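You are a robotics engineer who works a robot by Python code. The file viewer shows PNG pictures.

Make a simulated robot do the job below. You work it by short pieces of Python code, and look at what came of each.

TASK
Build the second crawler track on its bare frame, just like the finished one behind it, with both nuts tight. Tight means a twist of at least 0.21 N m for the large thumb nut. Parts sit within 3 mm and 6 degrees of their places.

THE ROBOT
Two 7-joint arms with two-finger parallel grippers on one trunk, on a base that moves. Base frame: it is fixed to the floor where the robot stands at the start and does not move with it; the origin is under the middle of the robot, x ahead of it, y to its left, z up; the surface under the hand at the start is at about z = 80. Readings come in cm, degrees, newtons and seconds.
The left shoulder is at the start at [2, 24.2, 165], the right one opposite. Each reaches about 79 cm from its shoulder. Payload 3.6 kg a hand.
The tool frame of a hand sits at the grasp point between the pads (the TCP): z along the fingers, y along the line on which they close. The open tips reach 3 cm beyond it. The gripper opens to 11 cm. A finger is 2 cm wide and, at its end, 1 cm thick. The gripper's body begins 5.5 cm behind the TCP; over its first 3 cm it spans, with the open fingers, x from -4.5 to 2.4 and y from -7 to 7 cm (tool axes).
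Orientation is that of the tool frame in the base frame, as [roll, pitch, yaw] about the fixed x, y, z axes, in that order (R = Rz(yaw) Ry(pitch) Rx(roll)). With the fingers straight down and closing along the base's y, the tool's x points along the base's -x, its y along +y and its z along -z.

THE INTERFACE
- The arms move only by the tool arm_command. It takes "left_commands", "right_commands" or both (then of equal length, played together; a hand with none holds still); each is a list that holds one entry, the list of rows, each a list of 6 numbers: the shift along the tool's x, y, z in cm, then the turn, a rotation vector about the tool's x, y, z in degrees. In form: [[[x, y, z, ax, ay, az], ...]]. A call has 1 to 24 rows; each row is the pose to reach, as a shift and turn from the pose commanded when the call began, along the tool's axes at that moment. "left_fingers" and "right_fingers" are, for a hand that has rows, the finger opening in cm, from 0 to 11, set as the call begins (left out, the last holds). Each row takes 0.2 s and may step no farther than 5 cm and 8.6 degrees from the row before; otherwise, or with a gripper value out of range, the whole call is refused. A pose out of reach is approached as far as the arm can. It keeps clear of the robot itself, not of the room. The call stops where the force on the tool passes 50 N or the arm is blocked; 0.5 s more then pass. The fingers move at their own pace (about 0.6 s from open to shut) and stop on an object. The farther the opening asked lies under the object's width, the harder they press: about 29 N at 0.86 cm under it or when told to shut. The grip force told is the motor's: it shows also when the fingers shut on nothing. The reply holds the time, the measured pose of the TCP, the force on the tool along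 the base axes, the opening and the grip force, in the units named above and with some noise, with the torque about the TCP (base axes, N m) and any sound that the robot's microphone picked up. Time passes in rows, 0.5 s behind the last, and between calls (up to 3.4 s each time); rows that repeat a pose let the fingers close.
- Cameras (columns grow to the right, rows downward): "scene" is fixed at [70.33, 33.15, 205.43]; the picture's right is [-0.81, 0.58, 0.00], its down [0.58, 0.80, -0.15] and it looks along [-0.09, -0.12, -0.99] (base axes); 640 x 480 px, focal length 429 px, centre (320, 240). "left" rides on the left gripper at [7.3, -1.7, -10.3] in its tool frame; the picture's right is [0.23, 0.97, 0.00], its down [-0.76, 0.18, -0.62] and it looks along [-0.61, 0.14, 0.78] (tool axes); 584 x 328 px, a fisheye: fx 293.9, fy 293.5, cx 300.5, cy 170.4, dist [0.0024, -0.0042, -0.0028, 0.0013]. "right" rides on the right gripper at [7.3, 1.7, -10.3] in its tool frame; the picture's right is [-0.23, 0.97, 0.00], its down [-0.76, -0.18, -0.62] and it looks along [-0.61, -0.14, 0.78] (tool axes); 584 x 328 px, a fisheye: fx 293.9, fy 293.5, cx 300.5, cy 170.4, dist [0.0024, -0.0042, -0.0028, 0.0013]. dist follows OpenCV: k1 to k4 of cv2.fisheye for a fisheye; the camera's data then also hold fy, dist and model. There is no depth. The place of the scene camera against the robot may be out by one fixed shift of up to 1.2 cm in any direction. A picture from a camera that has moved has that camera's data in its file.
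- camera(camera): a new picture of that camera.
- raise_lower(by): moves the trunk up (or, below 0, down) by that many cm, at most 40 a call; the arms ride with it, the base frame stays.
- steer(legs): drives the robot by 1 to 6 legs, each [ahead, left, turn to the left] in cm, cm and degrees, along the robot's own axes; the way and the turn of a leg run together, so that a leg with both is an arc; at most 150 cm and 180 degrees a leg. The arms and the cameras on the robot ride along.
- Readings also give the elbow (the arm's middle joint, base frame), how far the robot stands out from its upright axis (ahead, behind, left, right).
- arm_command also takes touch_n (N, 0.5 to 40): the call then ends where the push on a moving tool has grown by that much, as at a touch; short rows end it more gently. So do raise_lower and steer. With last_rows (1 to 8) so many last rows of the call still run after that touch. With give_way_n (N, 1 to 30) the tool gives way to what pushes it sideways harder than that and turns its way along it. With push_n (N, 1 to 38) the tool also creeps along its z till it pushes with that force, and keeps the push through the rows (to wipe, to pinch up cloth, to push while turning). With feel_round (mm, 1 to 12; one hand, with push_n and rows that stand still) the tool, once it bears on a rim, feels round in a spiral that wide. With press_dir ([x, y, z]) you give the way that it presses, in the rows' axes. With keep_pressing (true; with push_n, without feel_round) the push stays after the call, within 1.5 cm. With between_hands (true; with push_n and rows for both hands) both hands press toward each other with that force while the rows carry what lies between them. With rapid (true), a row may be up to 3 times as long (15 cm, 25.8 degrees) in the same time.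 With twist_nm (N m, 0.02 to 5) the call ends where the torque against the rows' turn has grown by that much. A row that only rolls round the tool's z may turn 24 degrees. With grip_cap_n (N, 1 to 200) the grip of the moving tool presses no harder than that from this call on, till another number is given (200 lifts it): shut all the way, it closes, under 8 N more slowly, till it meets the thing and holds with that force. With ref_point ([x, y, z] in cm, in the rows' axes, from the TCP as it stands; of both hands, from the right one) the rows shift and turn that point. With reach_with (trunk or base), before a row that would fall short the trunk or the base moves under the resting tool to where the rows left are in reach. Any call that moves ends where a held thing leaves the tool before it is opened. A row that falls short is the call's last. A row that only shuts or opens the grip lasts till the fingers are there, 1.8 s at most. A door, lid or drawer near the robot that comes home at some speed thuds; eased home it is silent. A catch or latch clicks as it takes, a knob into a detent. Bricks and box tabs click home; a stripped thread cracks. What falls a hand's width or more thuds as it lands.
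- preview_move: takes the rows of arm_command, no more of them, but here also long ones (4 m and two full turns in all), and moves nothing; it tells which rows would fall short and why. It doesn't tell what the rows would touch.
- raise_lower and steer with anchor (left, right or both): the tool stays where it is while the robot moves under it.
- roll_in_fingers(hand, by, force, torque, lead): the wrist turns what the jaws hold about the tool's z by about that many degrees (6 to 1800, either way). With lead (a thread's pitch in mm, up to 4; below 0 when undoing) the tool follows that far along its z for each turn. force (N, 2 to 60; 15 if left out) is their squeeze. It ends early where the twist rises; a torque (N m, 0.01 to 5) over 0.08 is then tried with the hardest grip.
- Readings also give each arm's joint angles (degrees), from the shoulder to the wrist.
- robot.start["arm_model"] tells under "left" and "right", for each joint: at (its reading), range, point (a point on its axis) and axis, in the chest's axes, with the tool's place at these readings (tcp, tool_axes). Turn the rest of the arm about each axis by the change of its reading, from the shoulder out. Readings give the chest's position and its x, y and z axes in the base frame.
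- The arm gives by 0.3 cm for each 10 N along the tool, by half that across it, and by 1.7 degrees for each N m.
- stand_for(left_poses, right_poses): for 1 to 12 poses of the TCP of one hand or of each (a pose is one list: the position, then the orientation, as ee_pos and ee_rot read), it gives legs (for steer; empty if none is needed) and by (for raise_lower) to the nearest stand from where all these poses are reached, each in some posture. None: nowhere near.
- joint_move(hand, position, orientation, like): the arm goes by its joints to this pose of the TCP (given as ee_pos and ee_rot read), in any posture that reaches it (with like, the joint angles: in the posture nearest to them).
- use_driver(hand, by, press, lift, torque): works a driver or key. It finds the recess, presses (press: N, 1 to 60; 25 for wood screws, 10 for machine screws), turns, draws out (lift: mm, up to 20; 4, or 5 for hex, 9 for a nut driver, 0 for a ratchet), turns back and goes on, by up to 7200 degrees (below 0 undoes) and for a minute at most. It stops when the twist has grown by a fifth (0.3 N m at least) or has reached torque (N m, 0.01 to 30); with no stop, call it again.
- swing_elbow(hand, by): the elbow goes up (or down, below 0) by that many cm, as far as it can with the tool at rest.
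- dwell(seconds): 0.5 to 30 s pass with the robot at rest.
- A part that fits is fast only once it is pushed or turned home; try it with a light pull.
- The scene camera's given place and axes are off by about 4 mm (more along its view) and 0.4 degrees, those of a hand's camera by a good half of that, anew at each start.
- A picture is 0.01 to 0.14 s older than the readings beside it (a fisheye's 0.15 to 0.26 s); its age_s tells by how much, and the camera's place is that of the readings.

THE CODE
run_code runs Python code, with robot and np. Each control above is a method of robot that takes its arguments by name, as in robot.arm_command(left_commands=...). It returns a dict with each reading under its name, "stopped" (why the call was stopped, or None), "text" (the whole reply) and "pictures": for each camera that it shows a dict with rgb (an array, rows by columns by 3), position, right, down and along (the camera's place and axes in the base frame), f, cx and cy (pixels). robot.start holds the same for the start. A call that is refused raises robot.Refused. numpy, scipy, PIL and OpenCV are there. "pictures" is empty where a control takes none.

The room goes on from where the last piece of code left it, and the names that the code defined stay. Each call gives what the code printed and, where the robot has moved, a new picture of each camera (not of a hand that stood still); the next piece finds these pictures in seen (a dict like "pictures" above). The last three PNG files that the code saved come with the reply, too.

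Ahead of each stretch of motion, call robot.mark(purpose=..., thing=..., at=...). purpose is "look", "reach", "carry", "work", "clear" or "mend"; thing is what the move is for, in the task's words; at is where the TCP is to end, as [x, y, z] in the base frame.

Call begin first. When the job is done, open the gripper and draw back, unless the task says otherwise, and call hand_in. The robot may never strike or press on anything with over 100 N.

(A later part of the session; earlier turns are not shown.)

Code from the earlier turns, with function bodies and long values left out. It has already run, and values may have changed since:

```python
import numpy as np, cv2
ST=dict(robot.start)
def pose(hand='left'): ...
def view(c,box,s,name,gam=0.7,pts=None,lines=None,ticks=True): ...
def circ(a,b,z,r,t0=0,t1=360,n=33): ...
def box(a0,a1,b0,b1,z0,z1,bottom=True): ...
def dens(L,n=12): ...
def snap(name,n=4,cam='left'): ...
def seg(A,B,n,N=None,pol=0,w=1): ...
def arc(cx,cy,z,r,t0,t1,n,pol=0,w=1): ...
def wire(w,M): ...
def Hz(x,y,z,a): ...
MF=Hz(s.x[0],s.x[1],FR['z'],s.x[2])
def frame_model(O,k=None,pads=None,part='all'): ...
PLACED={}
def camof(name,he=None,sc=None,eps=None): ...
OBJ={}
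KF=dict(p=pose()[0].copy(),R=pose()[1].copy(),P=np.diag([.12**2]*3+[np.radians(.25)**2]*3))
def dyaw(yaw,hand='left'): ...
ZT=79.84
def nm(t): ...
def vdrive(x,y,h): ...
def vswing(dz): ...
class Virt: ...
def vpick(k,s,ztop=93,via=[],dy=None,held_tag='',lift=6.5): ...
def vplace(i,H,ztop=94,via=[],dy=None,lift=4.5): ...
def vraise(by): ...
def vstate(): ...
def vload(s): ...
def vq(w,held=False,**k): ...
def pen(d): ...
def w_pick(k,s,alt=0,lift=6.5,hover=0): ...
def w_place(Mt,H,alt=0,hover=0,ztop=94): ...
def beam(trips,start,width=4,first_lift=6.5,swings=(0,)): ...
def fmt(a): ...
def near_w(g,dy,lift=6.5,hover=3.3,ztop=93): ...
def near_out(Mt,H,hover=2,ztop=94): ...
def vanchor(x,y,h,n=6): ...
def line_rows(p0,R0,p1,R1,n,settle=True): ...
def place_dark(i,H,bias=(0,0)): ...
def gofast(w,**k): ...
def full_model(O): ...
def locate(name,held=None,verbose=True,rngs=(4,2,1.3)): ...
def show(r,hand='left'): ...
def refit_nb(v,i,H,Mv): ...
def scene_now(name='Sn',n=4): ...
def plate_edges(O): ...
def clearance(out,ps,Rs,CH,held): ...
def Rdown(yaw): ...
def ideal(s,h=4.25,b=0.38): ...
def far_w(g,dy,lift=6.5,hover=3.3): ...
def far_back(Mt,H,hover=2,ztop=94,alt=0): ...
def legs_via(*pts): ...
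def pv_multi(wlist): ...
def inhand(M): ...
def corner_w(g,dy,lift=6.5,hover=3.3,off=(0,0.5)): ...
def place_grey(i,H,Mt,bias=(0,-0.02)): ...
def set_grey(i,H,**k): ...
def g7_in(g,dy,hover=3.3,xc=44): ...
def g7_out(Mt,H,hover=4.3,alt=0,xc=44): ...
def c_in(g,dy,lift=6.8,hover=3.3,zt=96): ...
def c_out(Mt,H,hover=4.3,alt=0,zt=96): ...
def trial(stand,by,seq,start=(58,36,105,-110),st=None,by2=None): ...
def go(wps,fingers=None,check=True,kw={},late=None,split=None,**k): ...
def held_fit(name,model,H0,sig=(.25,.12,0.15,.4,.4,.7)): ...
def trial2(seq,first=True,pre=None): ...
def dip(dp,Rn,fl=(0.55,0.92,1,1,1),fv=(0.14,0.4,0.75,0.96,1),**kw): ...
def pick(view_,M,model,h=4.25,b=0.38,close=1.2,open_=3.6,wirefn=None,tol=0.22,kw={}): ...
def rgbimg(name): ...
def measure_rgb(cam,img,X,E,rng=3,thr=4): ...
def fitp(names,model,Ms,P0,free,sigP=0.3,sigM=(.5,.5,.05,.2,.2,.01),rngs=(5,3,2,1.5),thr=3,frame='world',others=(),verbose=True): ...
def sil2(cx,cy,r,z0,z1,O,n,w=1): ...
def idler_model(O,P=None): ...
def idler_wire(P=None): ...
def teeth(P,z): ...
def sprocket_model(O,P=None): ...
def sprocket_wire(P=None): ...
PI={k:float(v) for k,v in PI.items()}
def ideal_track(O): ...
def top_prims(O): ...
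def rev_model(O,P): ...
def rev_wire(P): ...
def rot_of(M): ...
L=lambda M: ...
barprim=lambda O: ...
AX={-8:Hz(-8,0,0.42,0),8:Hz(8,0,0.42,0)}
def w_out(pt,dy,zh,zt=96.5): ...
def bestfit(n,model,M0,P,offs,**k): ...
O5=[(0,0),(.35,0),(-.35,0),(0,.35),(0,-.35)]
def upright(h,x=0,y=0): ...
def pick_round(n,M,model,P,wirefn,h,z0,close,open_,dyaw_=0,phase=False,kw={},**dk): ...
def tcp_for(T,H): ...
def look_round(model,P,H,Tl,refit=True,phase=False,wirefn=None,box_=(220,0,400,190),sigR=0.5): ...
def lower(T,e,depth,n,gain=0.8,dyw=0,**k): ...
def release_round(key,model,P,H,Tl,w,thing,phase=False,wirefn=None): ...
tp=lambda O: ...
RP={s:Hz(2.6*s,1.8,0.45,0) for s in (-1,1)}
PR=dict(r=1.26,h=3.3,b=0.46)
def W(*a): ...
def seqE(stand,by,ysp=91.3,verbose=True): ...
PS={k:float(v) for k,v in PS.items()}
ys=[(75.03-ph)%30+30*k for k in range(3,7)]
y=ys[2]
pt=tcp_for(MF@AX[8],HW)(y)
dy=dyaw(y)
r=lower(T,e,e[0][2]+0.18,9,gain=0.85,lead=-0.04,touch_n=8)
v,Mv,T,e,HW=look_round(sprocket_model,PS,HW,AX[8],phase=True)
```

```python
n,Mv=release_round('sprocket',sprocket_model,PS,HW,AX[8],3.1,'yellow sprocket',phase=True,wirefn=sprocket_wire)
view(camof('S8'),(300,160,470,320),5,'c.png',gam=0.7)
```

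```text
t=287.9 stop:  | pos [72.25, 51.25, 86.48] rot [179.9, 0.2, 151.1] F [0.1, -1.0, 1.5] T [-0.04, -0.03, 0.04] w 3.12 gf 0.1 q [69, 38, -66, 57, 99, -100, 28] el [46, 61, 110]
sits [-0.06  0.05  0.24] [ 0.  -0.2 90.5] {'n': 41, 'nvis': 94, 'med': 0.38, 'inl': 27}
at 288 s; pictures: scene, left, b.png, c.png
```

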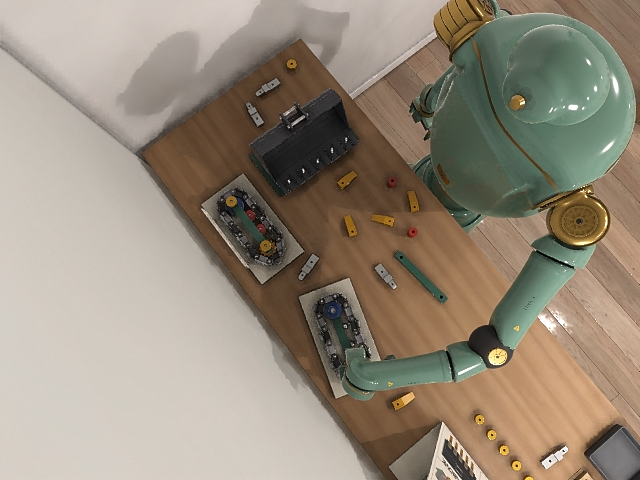

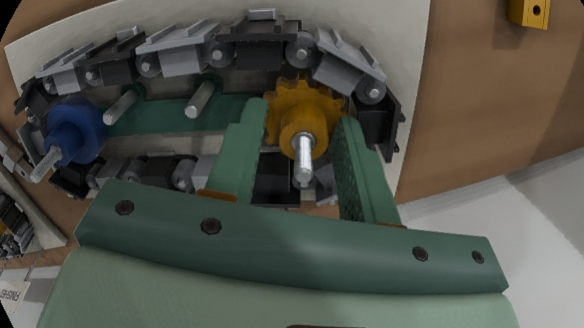

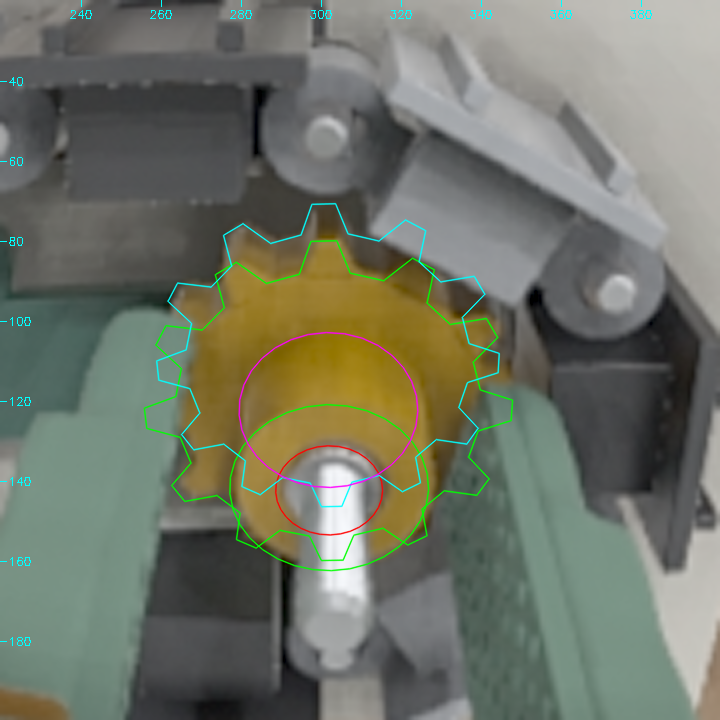

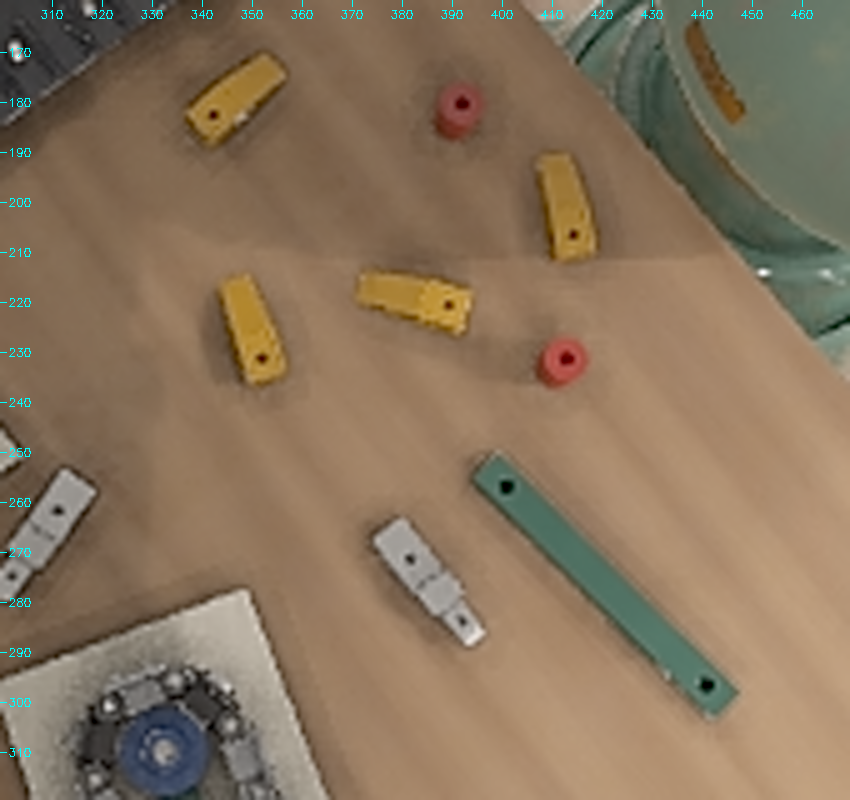

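```python
def n_in(g,dy,lift=7.0,hover=3.0,ztop=94):
    p=KF['p'].copy(); d=g-p; d[2]=0; Ln=np.linalg.norm(d); d/=Ln
    return [[p[0],p[1],p[2]+3,0],[p[0],p[1],p[2]+lift-1,0],[*(p+5*d)[:2],ztop,dy*0.08],[*(g-10*d)[:2],g[2]+hover+3,dy*0.9],[*(g-2*d)[:2],g[2]+hover+0.9,dy],[g[0],g[1],g[2]+hover,dy]]
def n_out(pt,dy,zh,ztop=94):
    p=KF['p'].copy(); d=pt-p; d[2]=0; d/=np.linalg.norm(d)
    return [[p[0],p[1],p[2]+2.5,0],[*(p+4*d)[:2],p[2]+4.8,dy*.06],[*(pt-9*d)[:2],ztop,dy*.92],[*(pt-1.5*d)[:2],max(zh+1.3,ztop-1.5),dy],[pt[0],pt[1],zh,dy]]
def simR(y1,y2,y3,y4):
    res=[]
    with Virt():
        for k,s,ya,yb in (('roller1',1,y1,y2),('roller2',-1,y3,y4)):
            g=OBJ[k][:3,3]+[0,0,5]; res.append((k,vq(n_in(g,dyaw(ya),hover=0))))
            pt=(MF@RP[s])[:3,3]+[0,0,5]; res.append((s,vq(n_out(pt,dyaw(yb),pt[2]),held=True)))
        st=vstate()
    print(y1,y2,y3,y4)
    for k,a in res: print('  ',k,fmt(a),{k_:v for k_,v in a['clk'].items() if v<3.5})
    return st
for ys_ in ((150,150,150,150),(120,150,120,150),(90,120,90,120)): st=simR(*ys_)
```

```text
150 150 150 150
   roller1 n14 mg13(j4) err0.0 cl3.6 q[58, 34, -91, 131, 89, -115, 115] el[43, 59, 104] dq12 q6 115 {}
   1 n13 mg10(j4) err0.0 cl3.6 q[67, 38, -65, 68, 99, -104, 39] el[45, 61, 109] dq10 q6 117 {}
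   roller2 n16 mg25(j2) err0.0 cl0.9 q[63, 2, -96, 109, 94, -116, 127] el[44, 42, 103] dq9 q6 117 {'chest': 0.9}
   -1 n15 mg24(j2) err0.0 cl0.8 q[65, 33, -63, 72, 97, -108, 47] el[45, 59, 108] dq9 q6 119 {'chest': 0.8}
120 150 120 150
   roller1 n14 mg13(j4) err0.0 cl4.0 q[57, 34, -89, 131, 89, -117, 85] el[42, 59, 103] dq12 q6 117 {}
   1 n13 mg10(j4) err0.0 cl4.0 q[67, 38, -65, 68, 99, -103, 39] el[45, 61, 109] dq10 q6 119 {}
   roller2 n16 mg25(j2) err0.0 cl1.5 q[61, 2, -95, 109, 94, -119, 97] el[43, 42, 102] dq9 q6 119 {'chest': 1.5}
   -1 n15 mg25(j2) err0.0 cl1.5 q[66, 34, -64, 72, 97, -107, 47] el[45, 59, 108] dq8 q6 121 {'chest': 1.5}
90 120 90 120
   roller1 n14 mg13(j4) err0.0 cl4.0 q[55, 34, -88, 131, 90, -119, 55] el[42, 60, 102] dq12 q6 119 {}
   1 n13 mg10(j4) err0.0 cl4.0 q[65, 38, -63, 68, 98, -105, 9] el[45, 61, 108] dq10 q6 121 {}
   roller2 n16 mg25(j2) err0.0 cl4.0 q[60, 2, -93, 109, 94, -121, 68] el[43, 42, 102] dq9 q6 121 {}
   -1 n15 mg25(j2) err0.0 cl4.0 q[64, 33, -62, 72, 96, -108, 17] el[45, 59, 107] dq8 q6 123 {}
at 288 s; pictures: none, as the robot has not moved
```

```python
g=OBJ['roller1'][:3,3]+[0,0,5]; w=n_in(g,dyaw(140))
robot.mark(purpose='reach',thing='red roller',at=[round(float(a),1) for a in g])
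r=go(w)
n=nm('c'); snap(n,6); M,info=bestfit(n,rev_model,OBJ['roller1'],PR,O5,sigM=(.6,.6,.12,.2,.2,.01),rngs=(5,3,1.5)); print(M[:3,3],info); nR1=n
MM,P,inf=fitp([n],rev_model,M,PR,list(PR),sigM=(.3,.3,.05,.2,.2,.01),rngs=(2,1.3))
view(camof(n),(220,20,400,200),4,'c.png',gam=0.55,lines=wire(rev_wire(P),MM[0]))
```

```text
t=291.2 stop:  | pos [36.47, 31.17, 88.04] rot [-179.9, 0.1, 140.2] F [-0.1, -0.1, -0.8] T [0.01, 0.02, -0.01] w 3.14 gf 0.1 q [64, 34, -91, 135, 96, -117, 110] el [44, 59, 106]
   rows 15 innov [ 0.01  0.02  0.2  -0.14 -0.01  0.2 ]
[36.31824623 31.09101322 79.6333577 ] {'n': 68, 'nvis': 74, 'med': 0.17, 'inl': 63}
  c129 [36.31 31.1  79.63] {'n': 67, 'nvis': 74, 'med': 0.11, 'inl': 65}
  {'r': np.float64(1.243), 'h': np.float64(3.349), 'b': np.float64(0.439)}
at 291 s; pictures: scene, left, c.png
```

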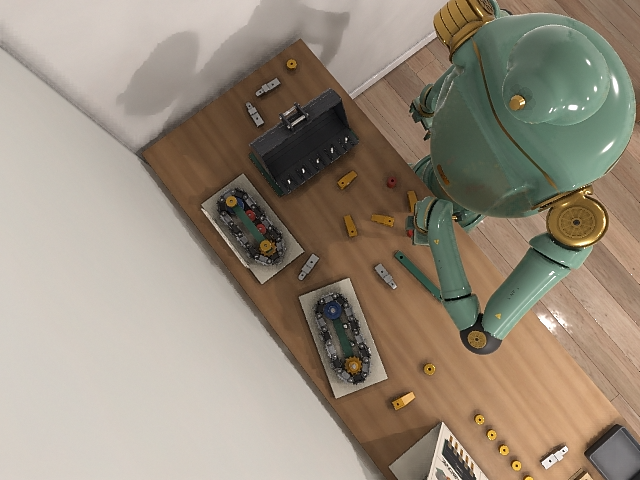

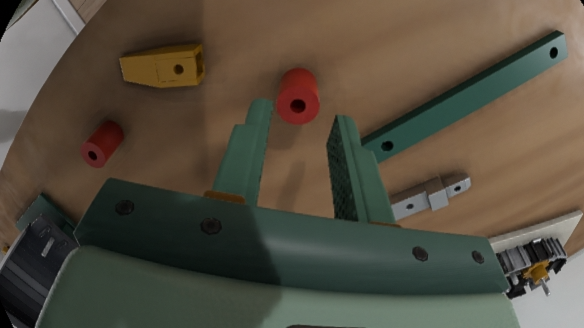

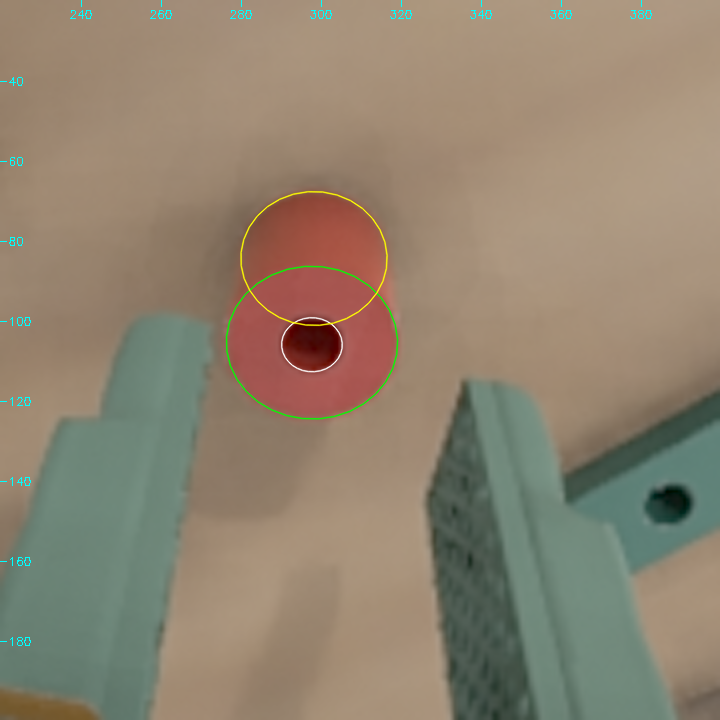

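```python
PR=dict(r=1.23,h=3.3,b=0.435)
M,info=bestfit(n,rev_model,M,PR,O5[:1],sigM=(.6,.6,.12,.2,.2,.01),rngs=(2,1.5)); print(M[:3,3],info)
HW,hR=pick_round(n,M,rev_model,PR,rev_wire,4.95,ZT,1.35,3.7)
```

```text
[36.26605939 31.12553949 79.7716    ] {'n': 70, 'nvis': 74, 'med': 0.14, 'inl': 65}
t=292.7 stop:  | pos [36.41, 31.05, 84.7] rot [-179.8, 0.0, 140.2] F [-0.1, -0.1, -0.5] T [-0.02, 0.03, 0.01] w 3.74 gf 0.0 q [59, 34, -92, 131, 88, -114, 105] el [43, 59, 104]
before closing [-0.13  0.09  4.76] {'n': 72, 'nvis': 74, 'med': 0.18, 'inl': 66}
t=293.4 stop:  | pos [36.44, 31.05, 84.71] rot [-179.8, 0.0, 140.2] F [-0.1, 0.3, 0.1] T [0.02, 0.02, -0.05] w 2.37 gf 28.8 q [59, 34, -92, 131, 88, -114, 105] el [43, 59, 104]
held [-0.09  0.    4.63] axis [ 0.1 -0.1] {'n': 55, 'nvis': 59, 'med': 0.12, 'inl': 54}
at 293 s; pictures: scene, left, a.png
```

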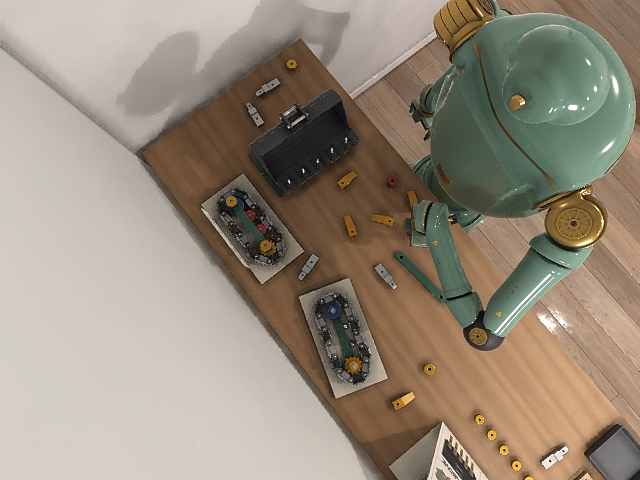

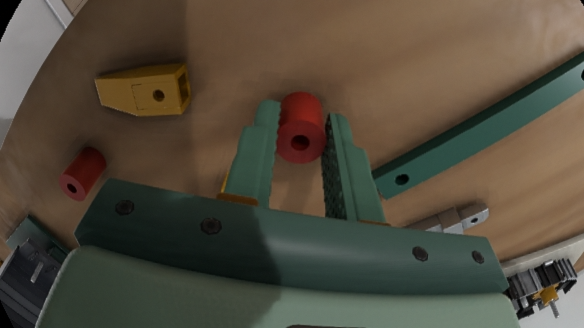

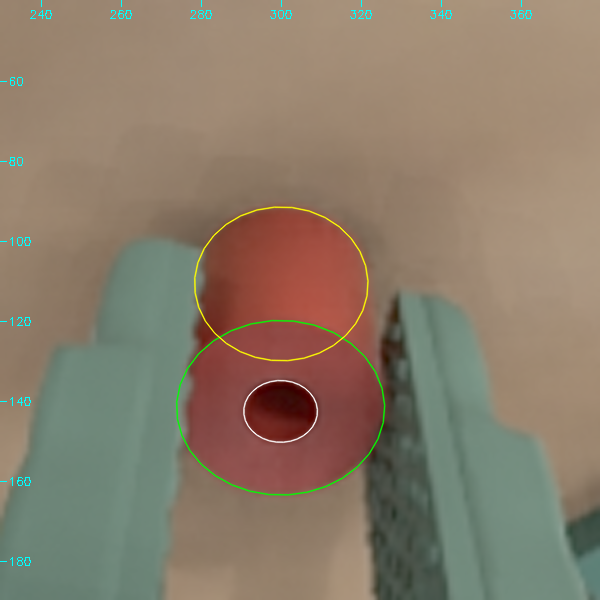

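```python
PR=dict(r=1.25,h=3.35,b=0.445)
HW,info=bestfit(hR,rev_model,HW,PR,O5[:1],sigM=(.3,.15,.3,.3,.3,.01),rngs=(3,1.3),frame='tool'); print(HW[:3,3],info)
y=150; pt=tcp_for(MF@RP[1],HW)(y); w=n_out(pt,dyaw(y),pt[2]+4.0,ztop=94); print(np.round(w,1))
robot.mark(purpose='carry',thing='red roller',at=[round(float(a),1) for a in pt])
r=go(w)
v,Mv,T,e,HW=look_round(rev_model,PR,HW,RP[1]); vR1=v
```

```text
[-0.18305656  0.02552296  4.82390776] {'n': 55, 'nvis': 59, 'med': 0.11, 'inl': 55}
[[36.4 31.  87.3  0. ]
 [40.  32.7 89.6  0.6]
 [61.2 42.7 94.   9.1]
 [68.  45.8 92.5  9.9]
 [69.3 46.5 90.3  9.9]]
t=296.4 stop:  | pos [69.27, 46.57, 90.12] rot [-179.8, -0.3, 149.7] F [-0.6, -0.6, -0.1] T [0.02, 0.01, -0.02] w 2.37 gf 29.1 q [72, 41, -69, 73, 105, -107, 43] el [45, 63, 111]
   rows 13 innov [-0.05  0.09 -0.2  -0.02  0.36 -0.3 ]
frame 50 46 [-0.06, 0.09, -0.11] | with links 420 276 0.44 [-0.0, -0.03, 0.0]
held [-0.15  0.03  4.82] {'n': 56, 'nvis': 59, 'med': 0.14, 'inl': 55} err (array([0.18, 0.06, 3.98]), array([ -0.1,  -0.5, -65.3]))
at 296 s; pictures: scene, left, b.png
```

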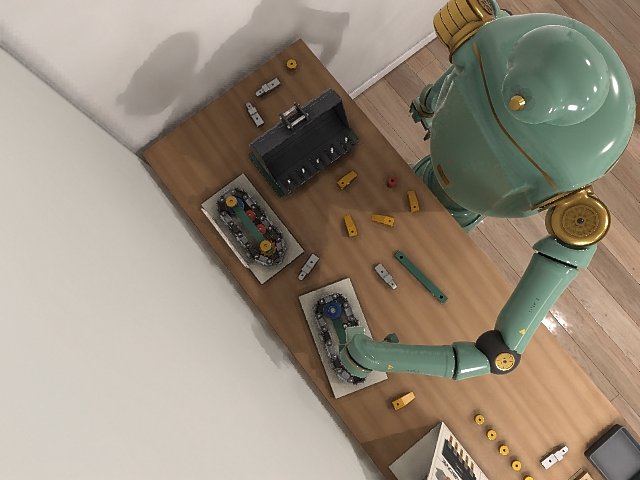

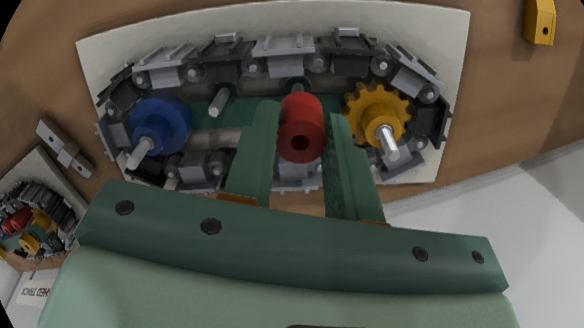

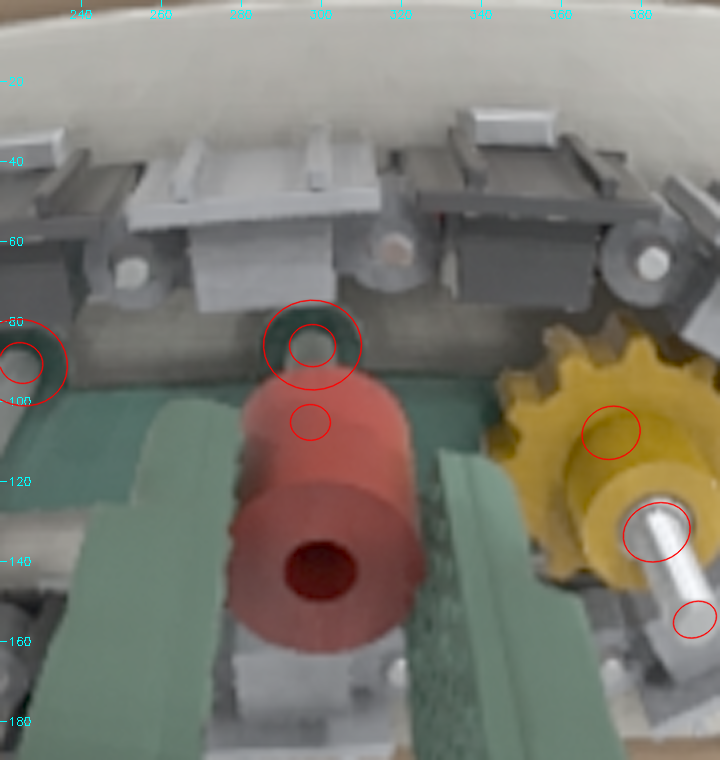

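```python
for key,model,P,k in (('sprocket',sprocket_model,PS,8),('idler',idler_model,PI,-8)):
    M,info=bestfit(v,model,Mv@AX[k],P,O5[:1],sigM=(.06,.06,.3,.3,.3,3),rngs=(3,1.5),others=[(Mv@Mo,mo) for kk,(Mo,mo) in PLACED.items() if kk!=key]+[(Mv,lambda O:frame_model(O,pads=[]))]); D=np.linalg.inv(Mv)@M; print(key,D[:3,3].round(2),round(rot_of(D),1),info); PLACED[key]=(D,PLACED[key][1])
r=lower(T,e,e[0][2]-3.4,1,gain=0.75,lead=0.25)
v,Mv,T,e,HW=look_round(rev_model,PR,HW,RP[1])
```

```text
sprocket [8.   0.05 0.63] 0.9 {'n': 86, 'nvis': 104, 'med': 0.19, 'inl': 72}
idler [-7.97  0.02  0.58] -0.0 {'n': 99, 'nvis': 121, 'med': 0.2, 'inl': 90}
t=297.3 stop:  | pos [69.28, 46.5, 89.51] rot [-179.8, -0.3, 149.7] F [0.8, -0.7, -0.1] T [0.0, 0.02, -0.02] w 2.37 gf 28.9 q [71, 41, -69, 72, 104, -106, 43] el [45, 62, 111]
frame 59 46 [-0.02, 0.04, -0.18] | with links 407 268 0.42 [0.01, -0.03, 0.0]
held [-0.15  0.03  4.82] {'n': 55, 'nvis': 59, 'med': 0.12, 'inl': 55} err (array([-0.05,  0.07,  3.38]), array([ -0.2,  -0.6, -65.3]))
at 297 s; pictures: scene, left, b.png
```

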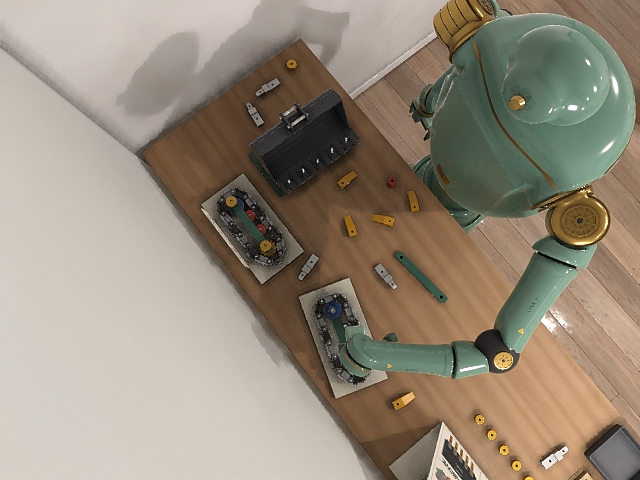

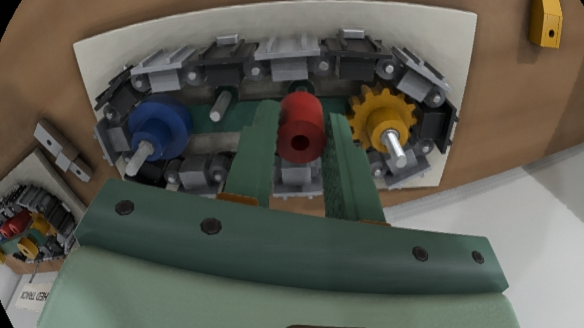

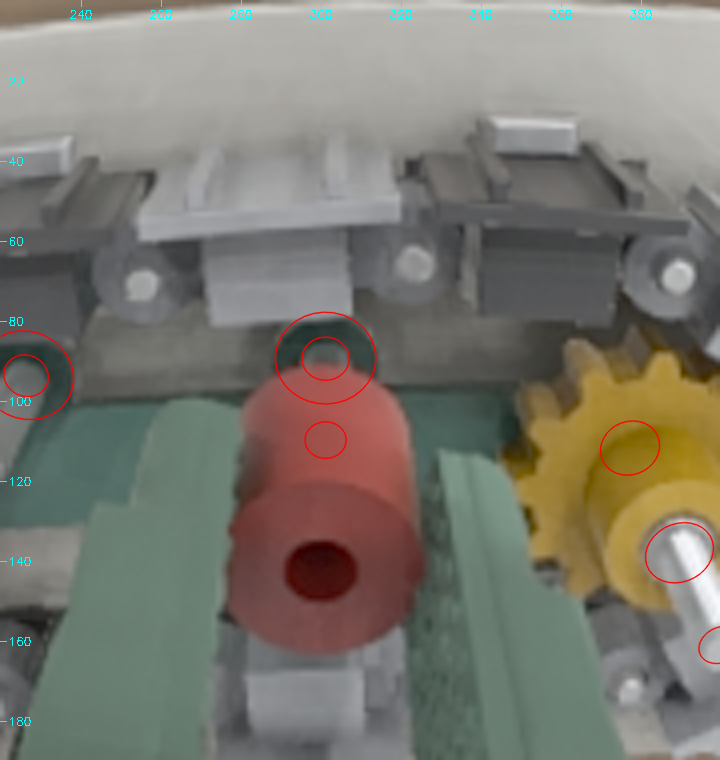

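```python
r=lower(T,e,e[0][2]+0.1,9,gain=0.6,lead=0.05,touch_n=7)
v,Mv,T,e,HW=look_round(rev_model,PR,HW,RP[1],sigR=1.5)
```

```text
t=299.9 stop: stopped in row 10 (left hand): the force on the tool changed | pos [69.3, 46.37, 86.65] rot [-179.9, -0.4, 149.8] F [0.3, 0.7, 1.7] T [0.03, 0.07, 0.03] w 2.37 gf 28.5 q [68, 39, -68, 68, 100, -102, 39] el [45, 61, 109]
frame 45 40 [0.03, 0.18, 0.03] | with links 303 186 0.47 [-0.03, -0.01, 0.03]
held [-0.15  0.04  4.83] {'n': 47, 'nvis': 58, 'med': 0.12, 'inl': 44} err (array([-0.04, -0.16,  0.27]), array([ -0.2,  -0.6, -65.4]))
at 300 s; pictures: scene, left, b.png
```

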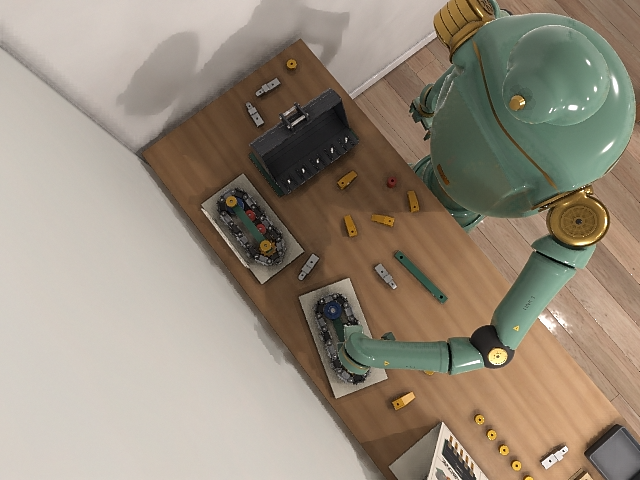

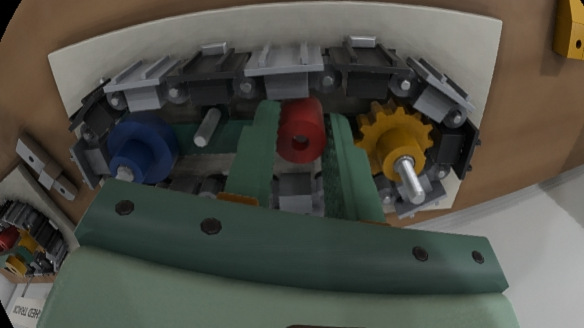

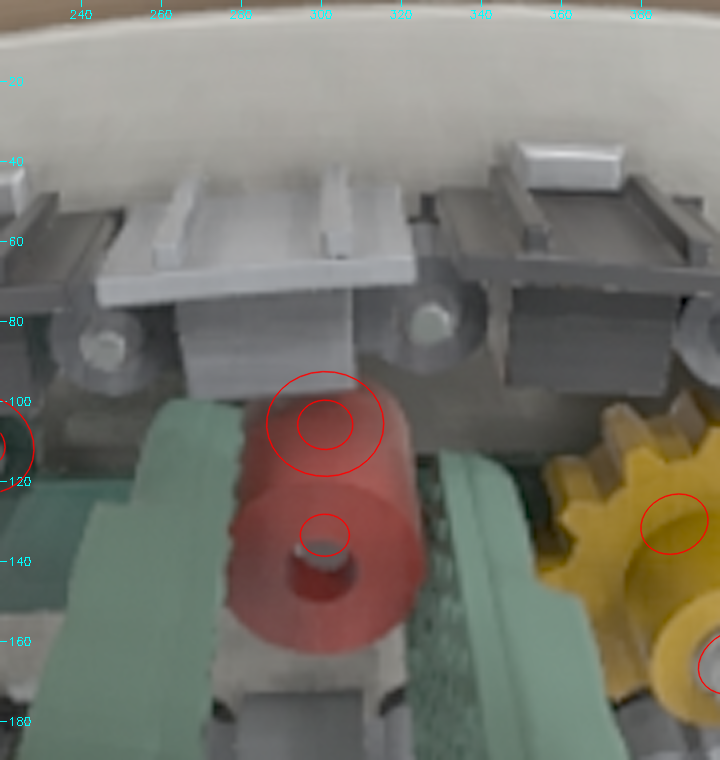

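```python
n,Mv=release_round('rollerP',rev_model,PR,HW,RP[1],3.1,'red roller',wirefn=rev_wire)
view(camof(n),(265,85,340,175),9,'a.png',gam=0.55)
```

```text
t=300.9 stop:  | pos [69.3, 46.27, 86.68] rot [-179.8, -0.3, 149.9] F [0.9, 0.4, 0.1] T [-0.02, 0.02, 0.0] w 3.09 gf 0.3 q [68, 39, -68, 69, 100, -102, 39] el [45, 62, 109]
sits [-0.08 -0.03  0.15] [ -0.1  -0.6 -65.4] {'n': 59, 'nvis': 67, 'med': 0.23, 'inl': 54}
at 301 s; pictures: scene, left, b.png, a.png
```

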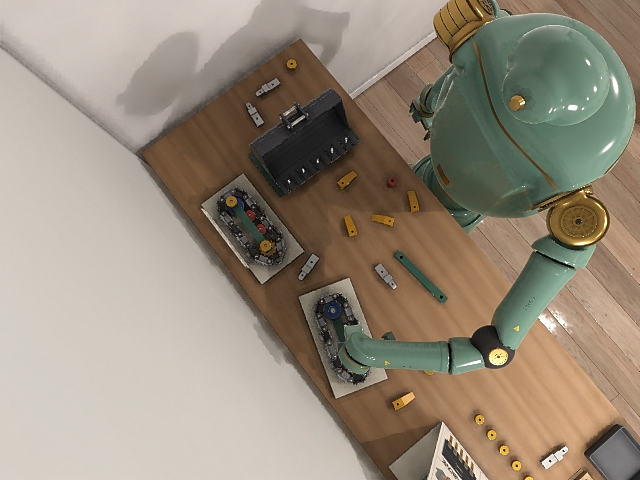

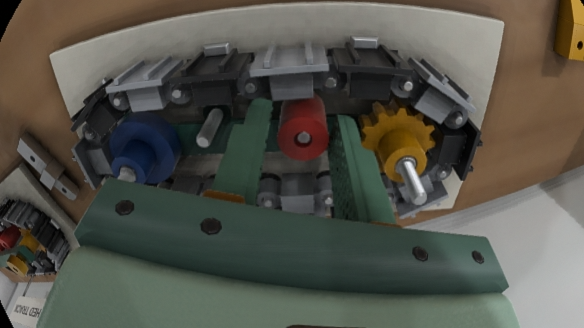

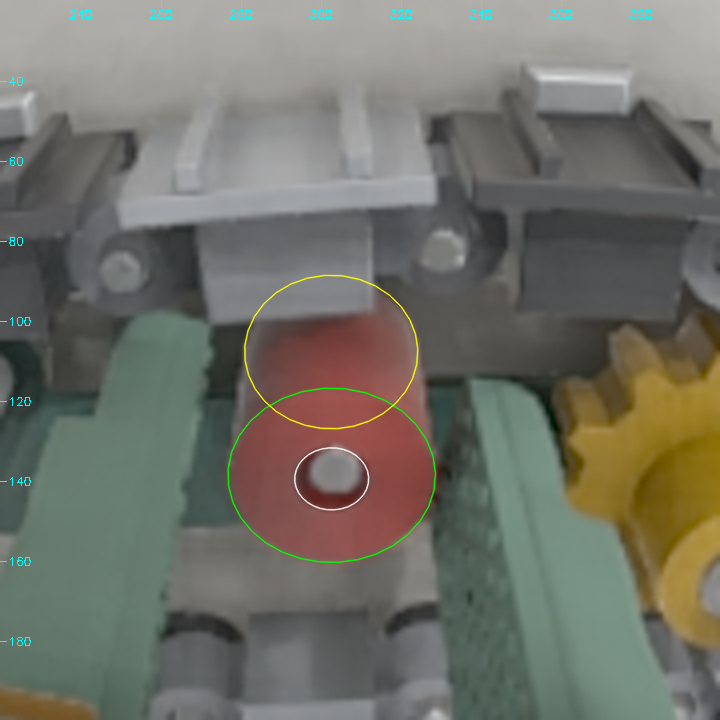

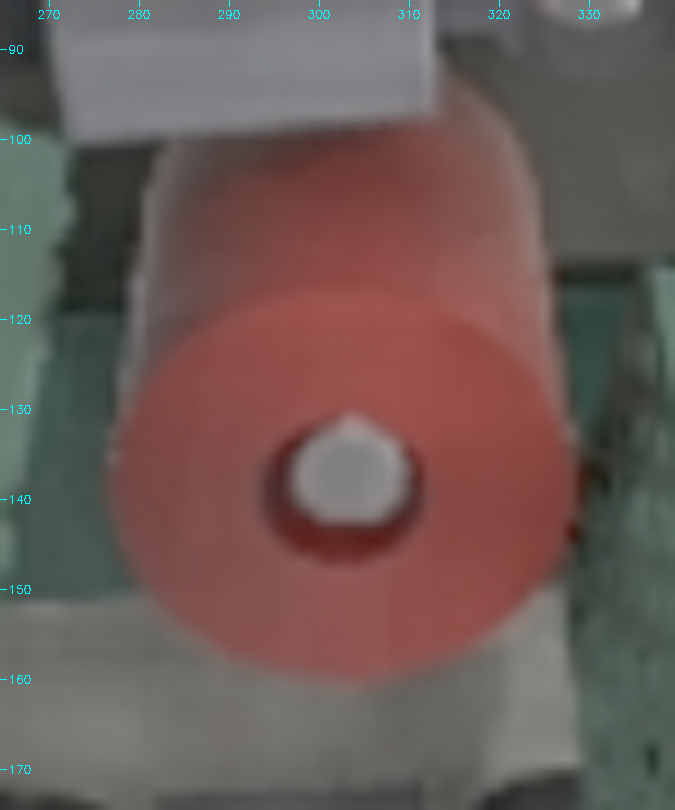

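```python
for k in RP: RP[k]=Hz(2.6*k,1.8,0.55,0)
M,info=bestfit(nR1,rev_model,OBJ['roller2'],PR,O5,sigM=(.6,.6,.1,.2,.2,.01),rngs=(4,2,1.3)); print(M[:3,3],info)
g=0.5*(M[:3,3]+OBJ['roller2'][:3,3]); g[2]=ZT+4.95; w=n_in(g,dyaw(98))
with Virt(): a=vq(w); print(fmt(a),a['clk'])
robot.mark(purpose='reach',thing='red roller',at=[round(float(a),1) for a in g])
r=go(w)
n=nm('c'); snap(n,6); M,info=bestfit(n,rev_model,Hz(g[0],g[1],ZT,0),PR,O5,sigM=(.6,.6,.12,.2,.2,.01),rngs=(5,3,1.5)); print(M[:3,3],info); nR2=n
view(camof(n),(220,20,400,200),4,'c.png',gam=0.55,lines=wire(rev_wire(PR),M))
```

```text
[31.9803646  15.46342665 79.72194501] {'n': 59, 'nvis': 69, 'med': 0.21, 'inl': 56}
n16 mg24(j2) err0.0 cl3.8 q[66, 1, -94, 112, 100, -119, 79] el[45, 41, 105] dq9 q6 120 {'chest': 3.8}
t=304.6 stop:  | pos [31.8, 15.53, 87.85] rot [179.9, -0.2, 98.1] F [-0.1, -0.5, -0.1] T [-0.01, 0.03, -0.05] w 3.08 gf 0.0 q [67, 1, -95, 112, 100, -119, 80] el [45, 41, 105]
   rows 17 innov [-0.29  0.07  0.06  0.21 -0.07  0.1 ]
[32.1368361  15.26401015 79.68679127] {'n': 72, 'nvis': 74, 'med': 0.2, 'inl': 68}
at 305 s; pictures: scene, left, c.png
```

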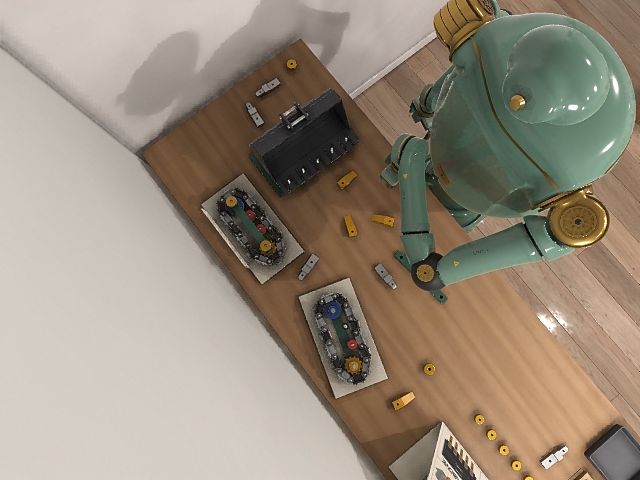

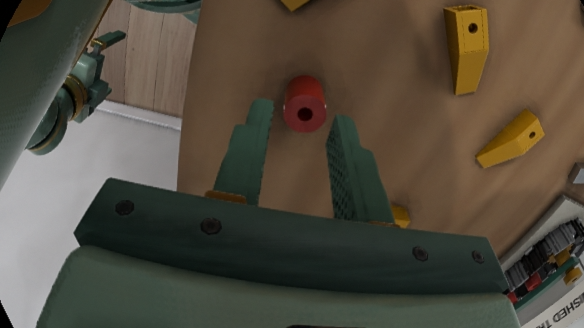

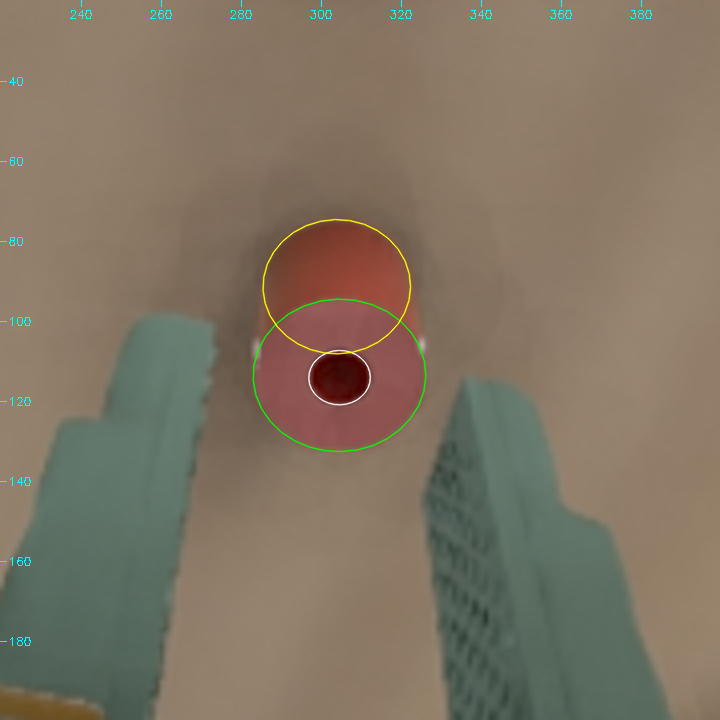

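```python
HW,hR=pick_round(n,M,rev_model,PR,rev_wire,4.95,ZT,1.35,3.7)
assert abs(HW[0,3])<0.45 and 2.25<ST['left_gripper_width']<2.5
y=140; pt=tcp_for(MF@RP[-1],HW)(y); w=n_out(pt,dyaw(y),pt[2]+3.8,ztop=94.5)
robot.mark(purpose='carry',thing='red roller',at=[round(float(a),1) for a in pt])
r=go(w)
v,Mv,T,e,HW=look_round(rev_model,PR,HW,RP[-1]); vR2=v
```

```text
t=305.9 stop:  | pos [32.21, 15.19, 84.77] rot [-180.0, -0.2, 98.1] F [0.3, -0.3, -0.2] T [-0.01, 0.0, 0.03] w 3.67 gf 0.0 q [63, 1, -96, 108, 94, -116, 75] el [44, 42, 103]
before closing [ 0.09 -0.15  5.05] {'n': 71, 'nvis': 74, 'med': 0.21, 'inl': 65}
t=306.5 stop:  | pos [32.22, 15.18, 84.76] rot [-180.0, -0.3, 98.1] F [1.0, 0.2, 0.1] T [0.01, -0.01, -0.02] w 2.36 gf 28.4 q [63, 1, -96, 108, 94, -116, 75] el [43, 42, 103]
held [0.15 0.03 5.  ] axis [ 0.2 -0.1] {'n': 57, 'nvis': 60, 'med': 0.14, 'inl': 54}
t=309.7 stop:  | pos [68.28, 41.19, 90.24] rot [-180.0, 0.0, 140.0] F [0.7, 0.0, -0.6] T [-0.02, 0.0, -0.02] w 2.36 gf 28.9 q [72, 36, -69, 74, 104, -109, 41] el [46, 60, 111]
   rows 15 innov [ 0.04 -0.07 -0.15  0.    0.    0.  ]
frame 39 38 [0.08, -0.01, -0.36] | with links 461 317 0.37 [-0.01, -0.0, -0.01]
held [0.18 0.03 4.96] {'n': 59, 'nvis': 60, 'med': 0.19, 'inl': 57} err (array([-0.1 , -0.03,  4.07]), array([ -0. ,  -0.1, -32.9]))
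at 310 s; pictures: scene, left, a.png, b.png
```

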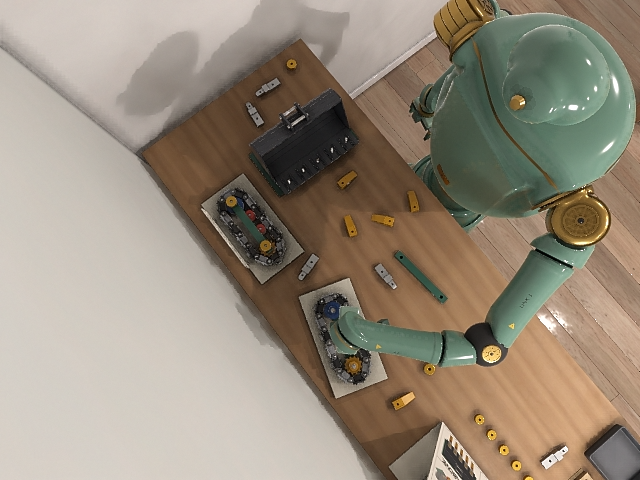

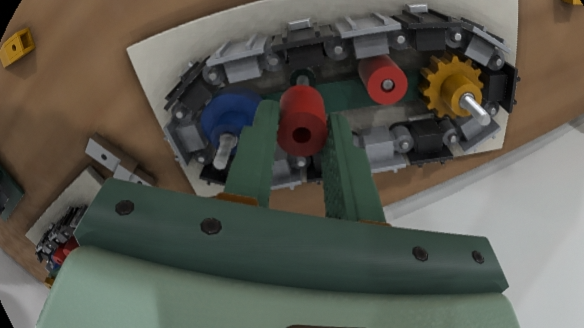

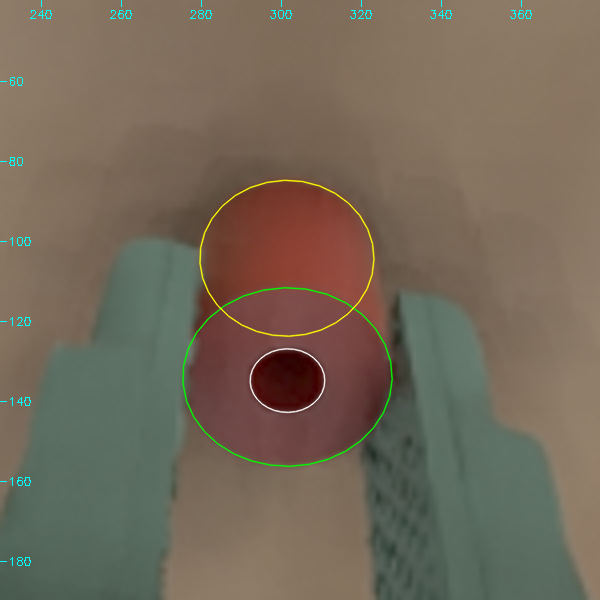

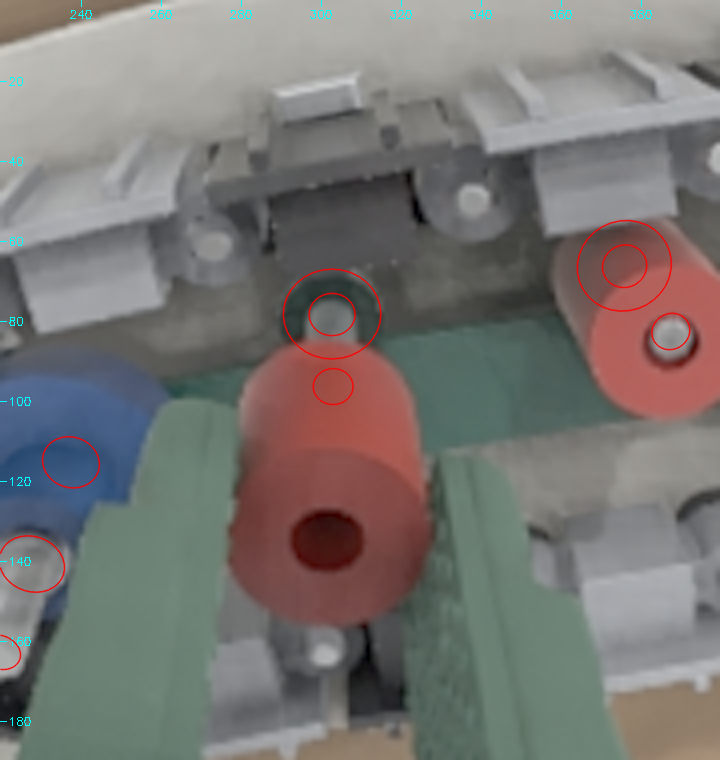

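```python
r=lower(T,e,KF['p'][2]-pt[2]+0.15,10,gain=0.4,lead=0.05,touch_n=7)
v,Mv,T,e,HW=look_round(rev_model,PR,HW,RP[-1],sigR=1.5)
```

```text
t=312.4 stop:  | pos [68.39, 41.4, 86.44] rot [-179.8, 0.1, 139.9] F [-3.0, -2.1, -0.2] T [-0.06, 0.06, 0.02] w 2.36 gf 28.7 q [68, 34, -69, 71, 99, -104, 36] el [46, 59, 109]
frame 37 36 [0.05, 0.07, -0.22] | with links 395 265 0.43 [0.01, -0.01, 0.01]
held [0.22 0.02 4.95] {'n': 50, 'nvis': 60, 'med': 0.19, 'inl': 43} err (array([ 0.03, -0.1 ,  0.12]), array([ -0.2,  -0.1, -32.9]))
at 312 s; pictures: scene, left, b.png
```

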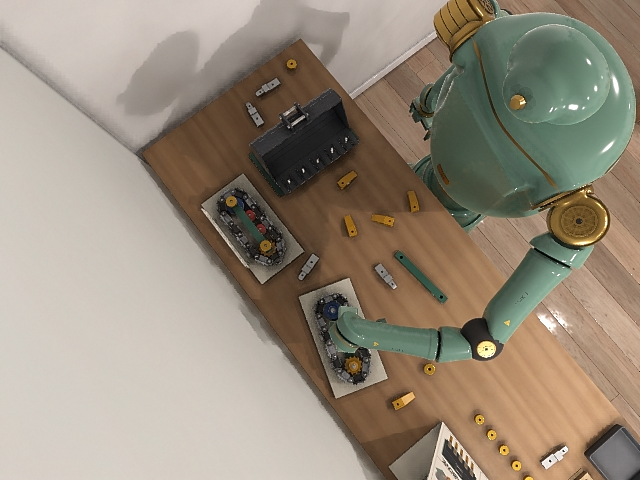

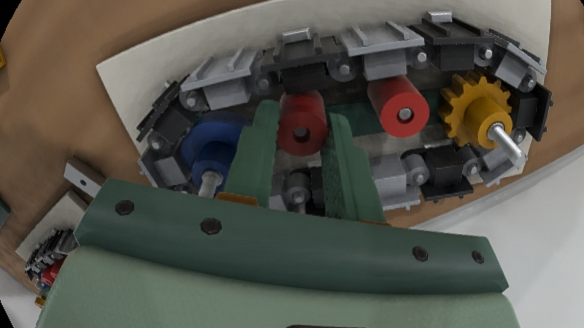

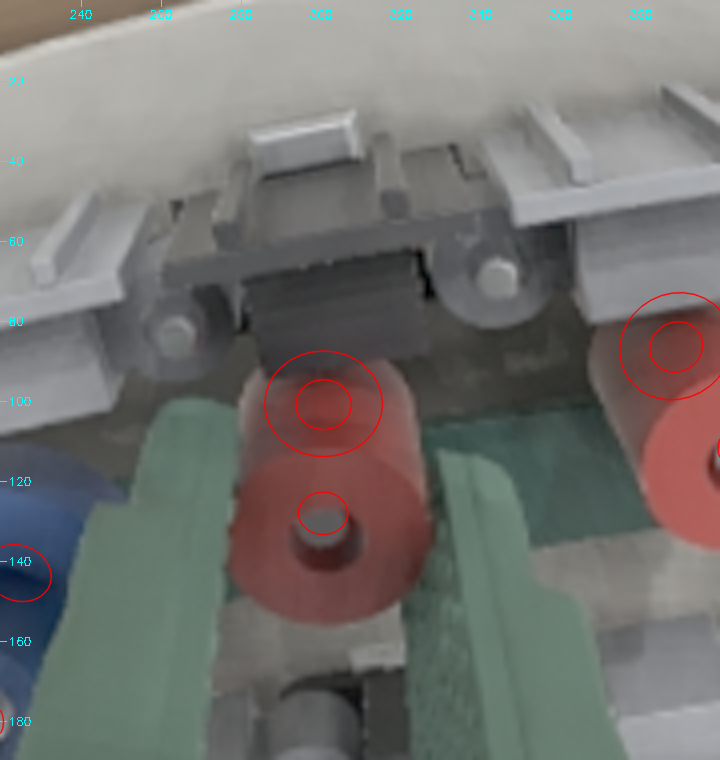

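```python
n,Mv=release_round('rollerM',rev_model,PR,HW,RP[-1],3.1,'red roller',wirefn=rev_wire)
def bar_model(O,P=None):
    P=P or PB; a,b,t=P['a'],P['w'],P['t']; pr=[('box',-a,a,-b,b,0,t)]; E=[]
    for z,wt in ((t,1),(0,0.7)):
        for s in (-1,1): E+=seg([-a,s*b,z],[a,s*b,z],24,None,0,wt)+seg([s*a,-b,z],[s*a,b,z],6,None,0,wt)
    for s in (-1,1): E+=arc(s*P['d'],0,t,P['b'],0,360,14,w=1.3)
    return pr,E
def bar_wire(P=None):
    P=P or PB; return [(dens(l),(0,255,255)) for l in box(-P['a'],P['a'],-P['w'],P['w'],0,P['t'])]+[(circ(s*P['d'],0,P['t'],P['b']),(255,0,0)) for s in (-1,1)]
PB=dict(a=9.3,w=1.15,t=1.2,d=8.0,b=0.5)
M,info=bestfit(nR1,bar_model,OBJ['bar'],PB,O5,sigM=(.6,.6,.15,.2,.2,2),rngs=(5,3,1.5)); print(M[:3,3],rot_of(M),info)
MM,P,inf=fitp([nR1],bar_model,M,PB,['a','w','t','b'],sigM=(.3,.3,.2,.2,.2,1),rngs=(3,2,1.3)); print(rot_of(MM[0]))
view(camof(nR1),(350,10,584,180),5,'a.png',gam=0.55,lines=wire(bar_wire(P),MM[0]))
view(camof(nR1),(350,10,584,180),5,'c.png',gam=0.55)
```

```text
t=312.9 stop:  | pos [68.35, 41.54, 86.44] rot [-179.8, 0.1, 139.9] F [0.8, 0.0, -0.2] T [0.02, 0.02, 0.0] w 3.1 gf 0.0 q [68, 34, -69, 71, 99, -103, 36] el [46, 59, 109]
sits [ 0.06 -0.1  -0.09] [ -0.2  -0.3 -32.9] {'n': 34, 'nvis': 66, 'med': 0.24, 'inl': 27}
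[41.84546868 42.99386847 79.57977148] 98.58783919534663 {'n': 72, 'nvis': 107, 'med': 0.28, 'inl': 42}
  c129 [41.79 42.96 79.88] {'n': 106, 'nvis': 106, 'med': 0.1, 'inl': 105}
  {'a': np.float64(9.628), 'w': np.float64(1.09), 't': np.float64(0.923), 'b': np.float64(0.46)}
98.63137407091116
at 313 s; pictures: scene, left, b.png, a.png, c.png
```

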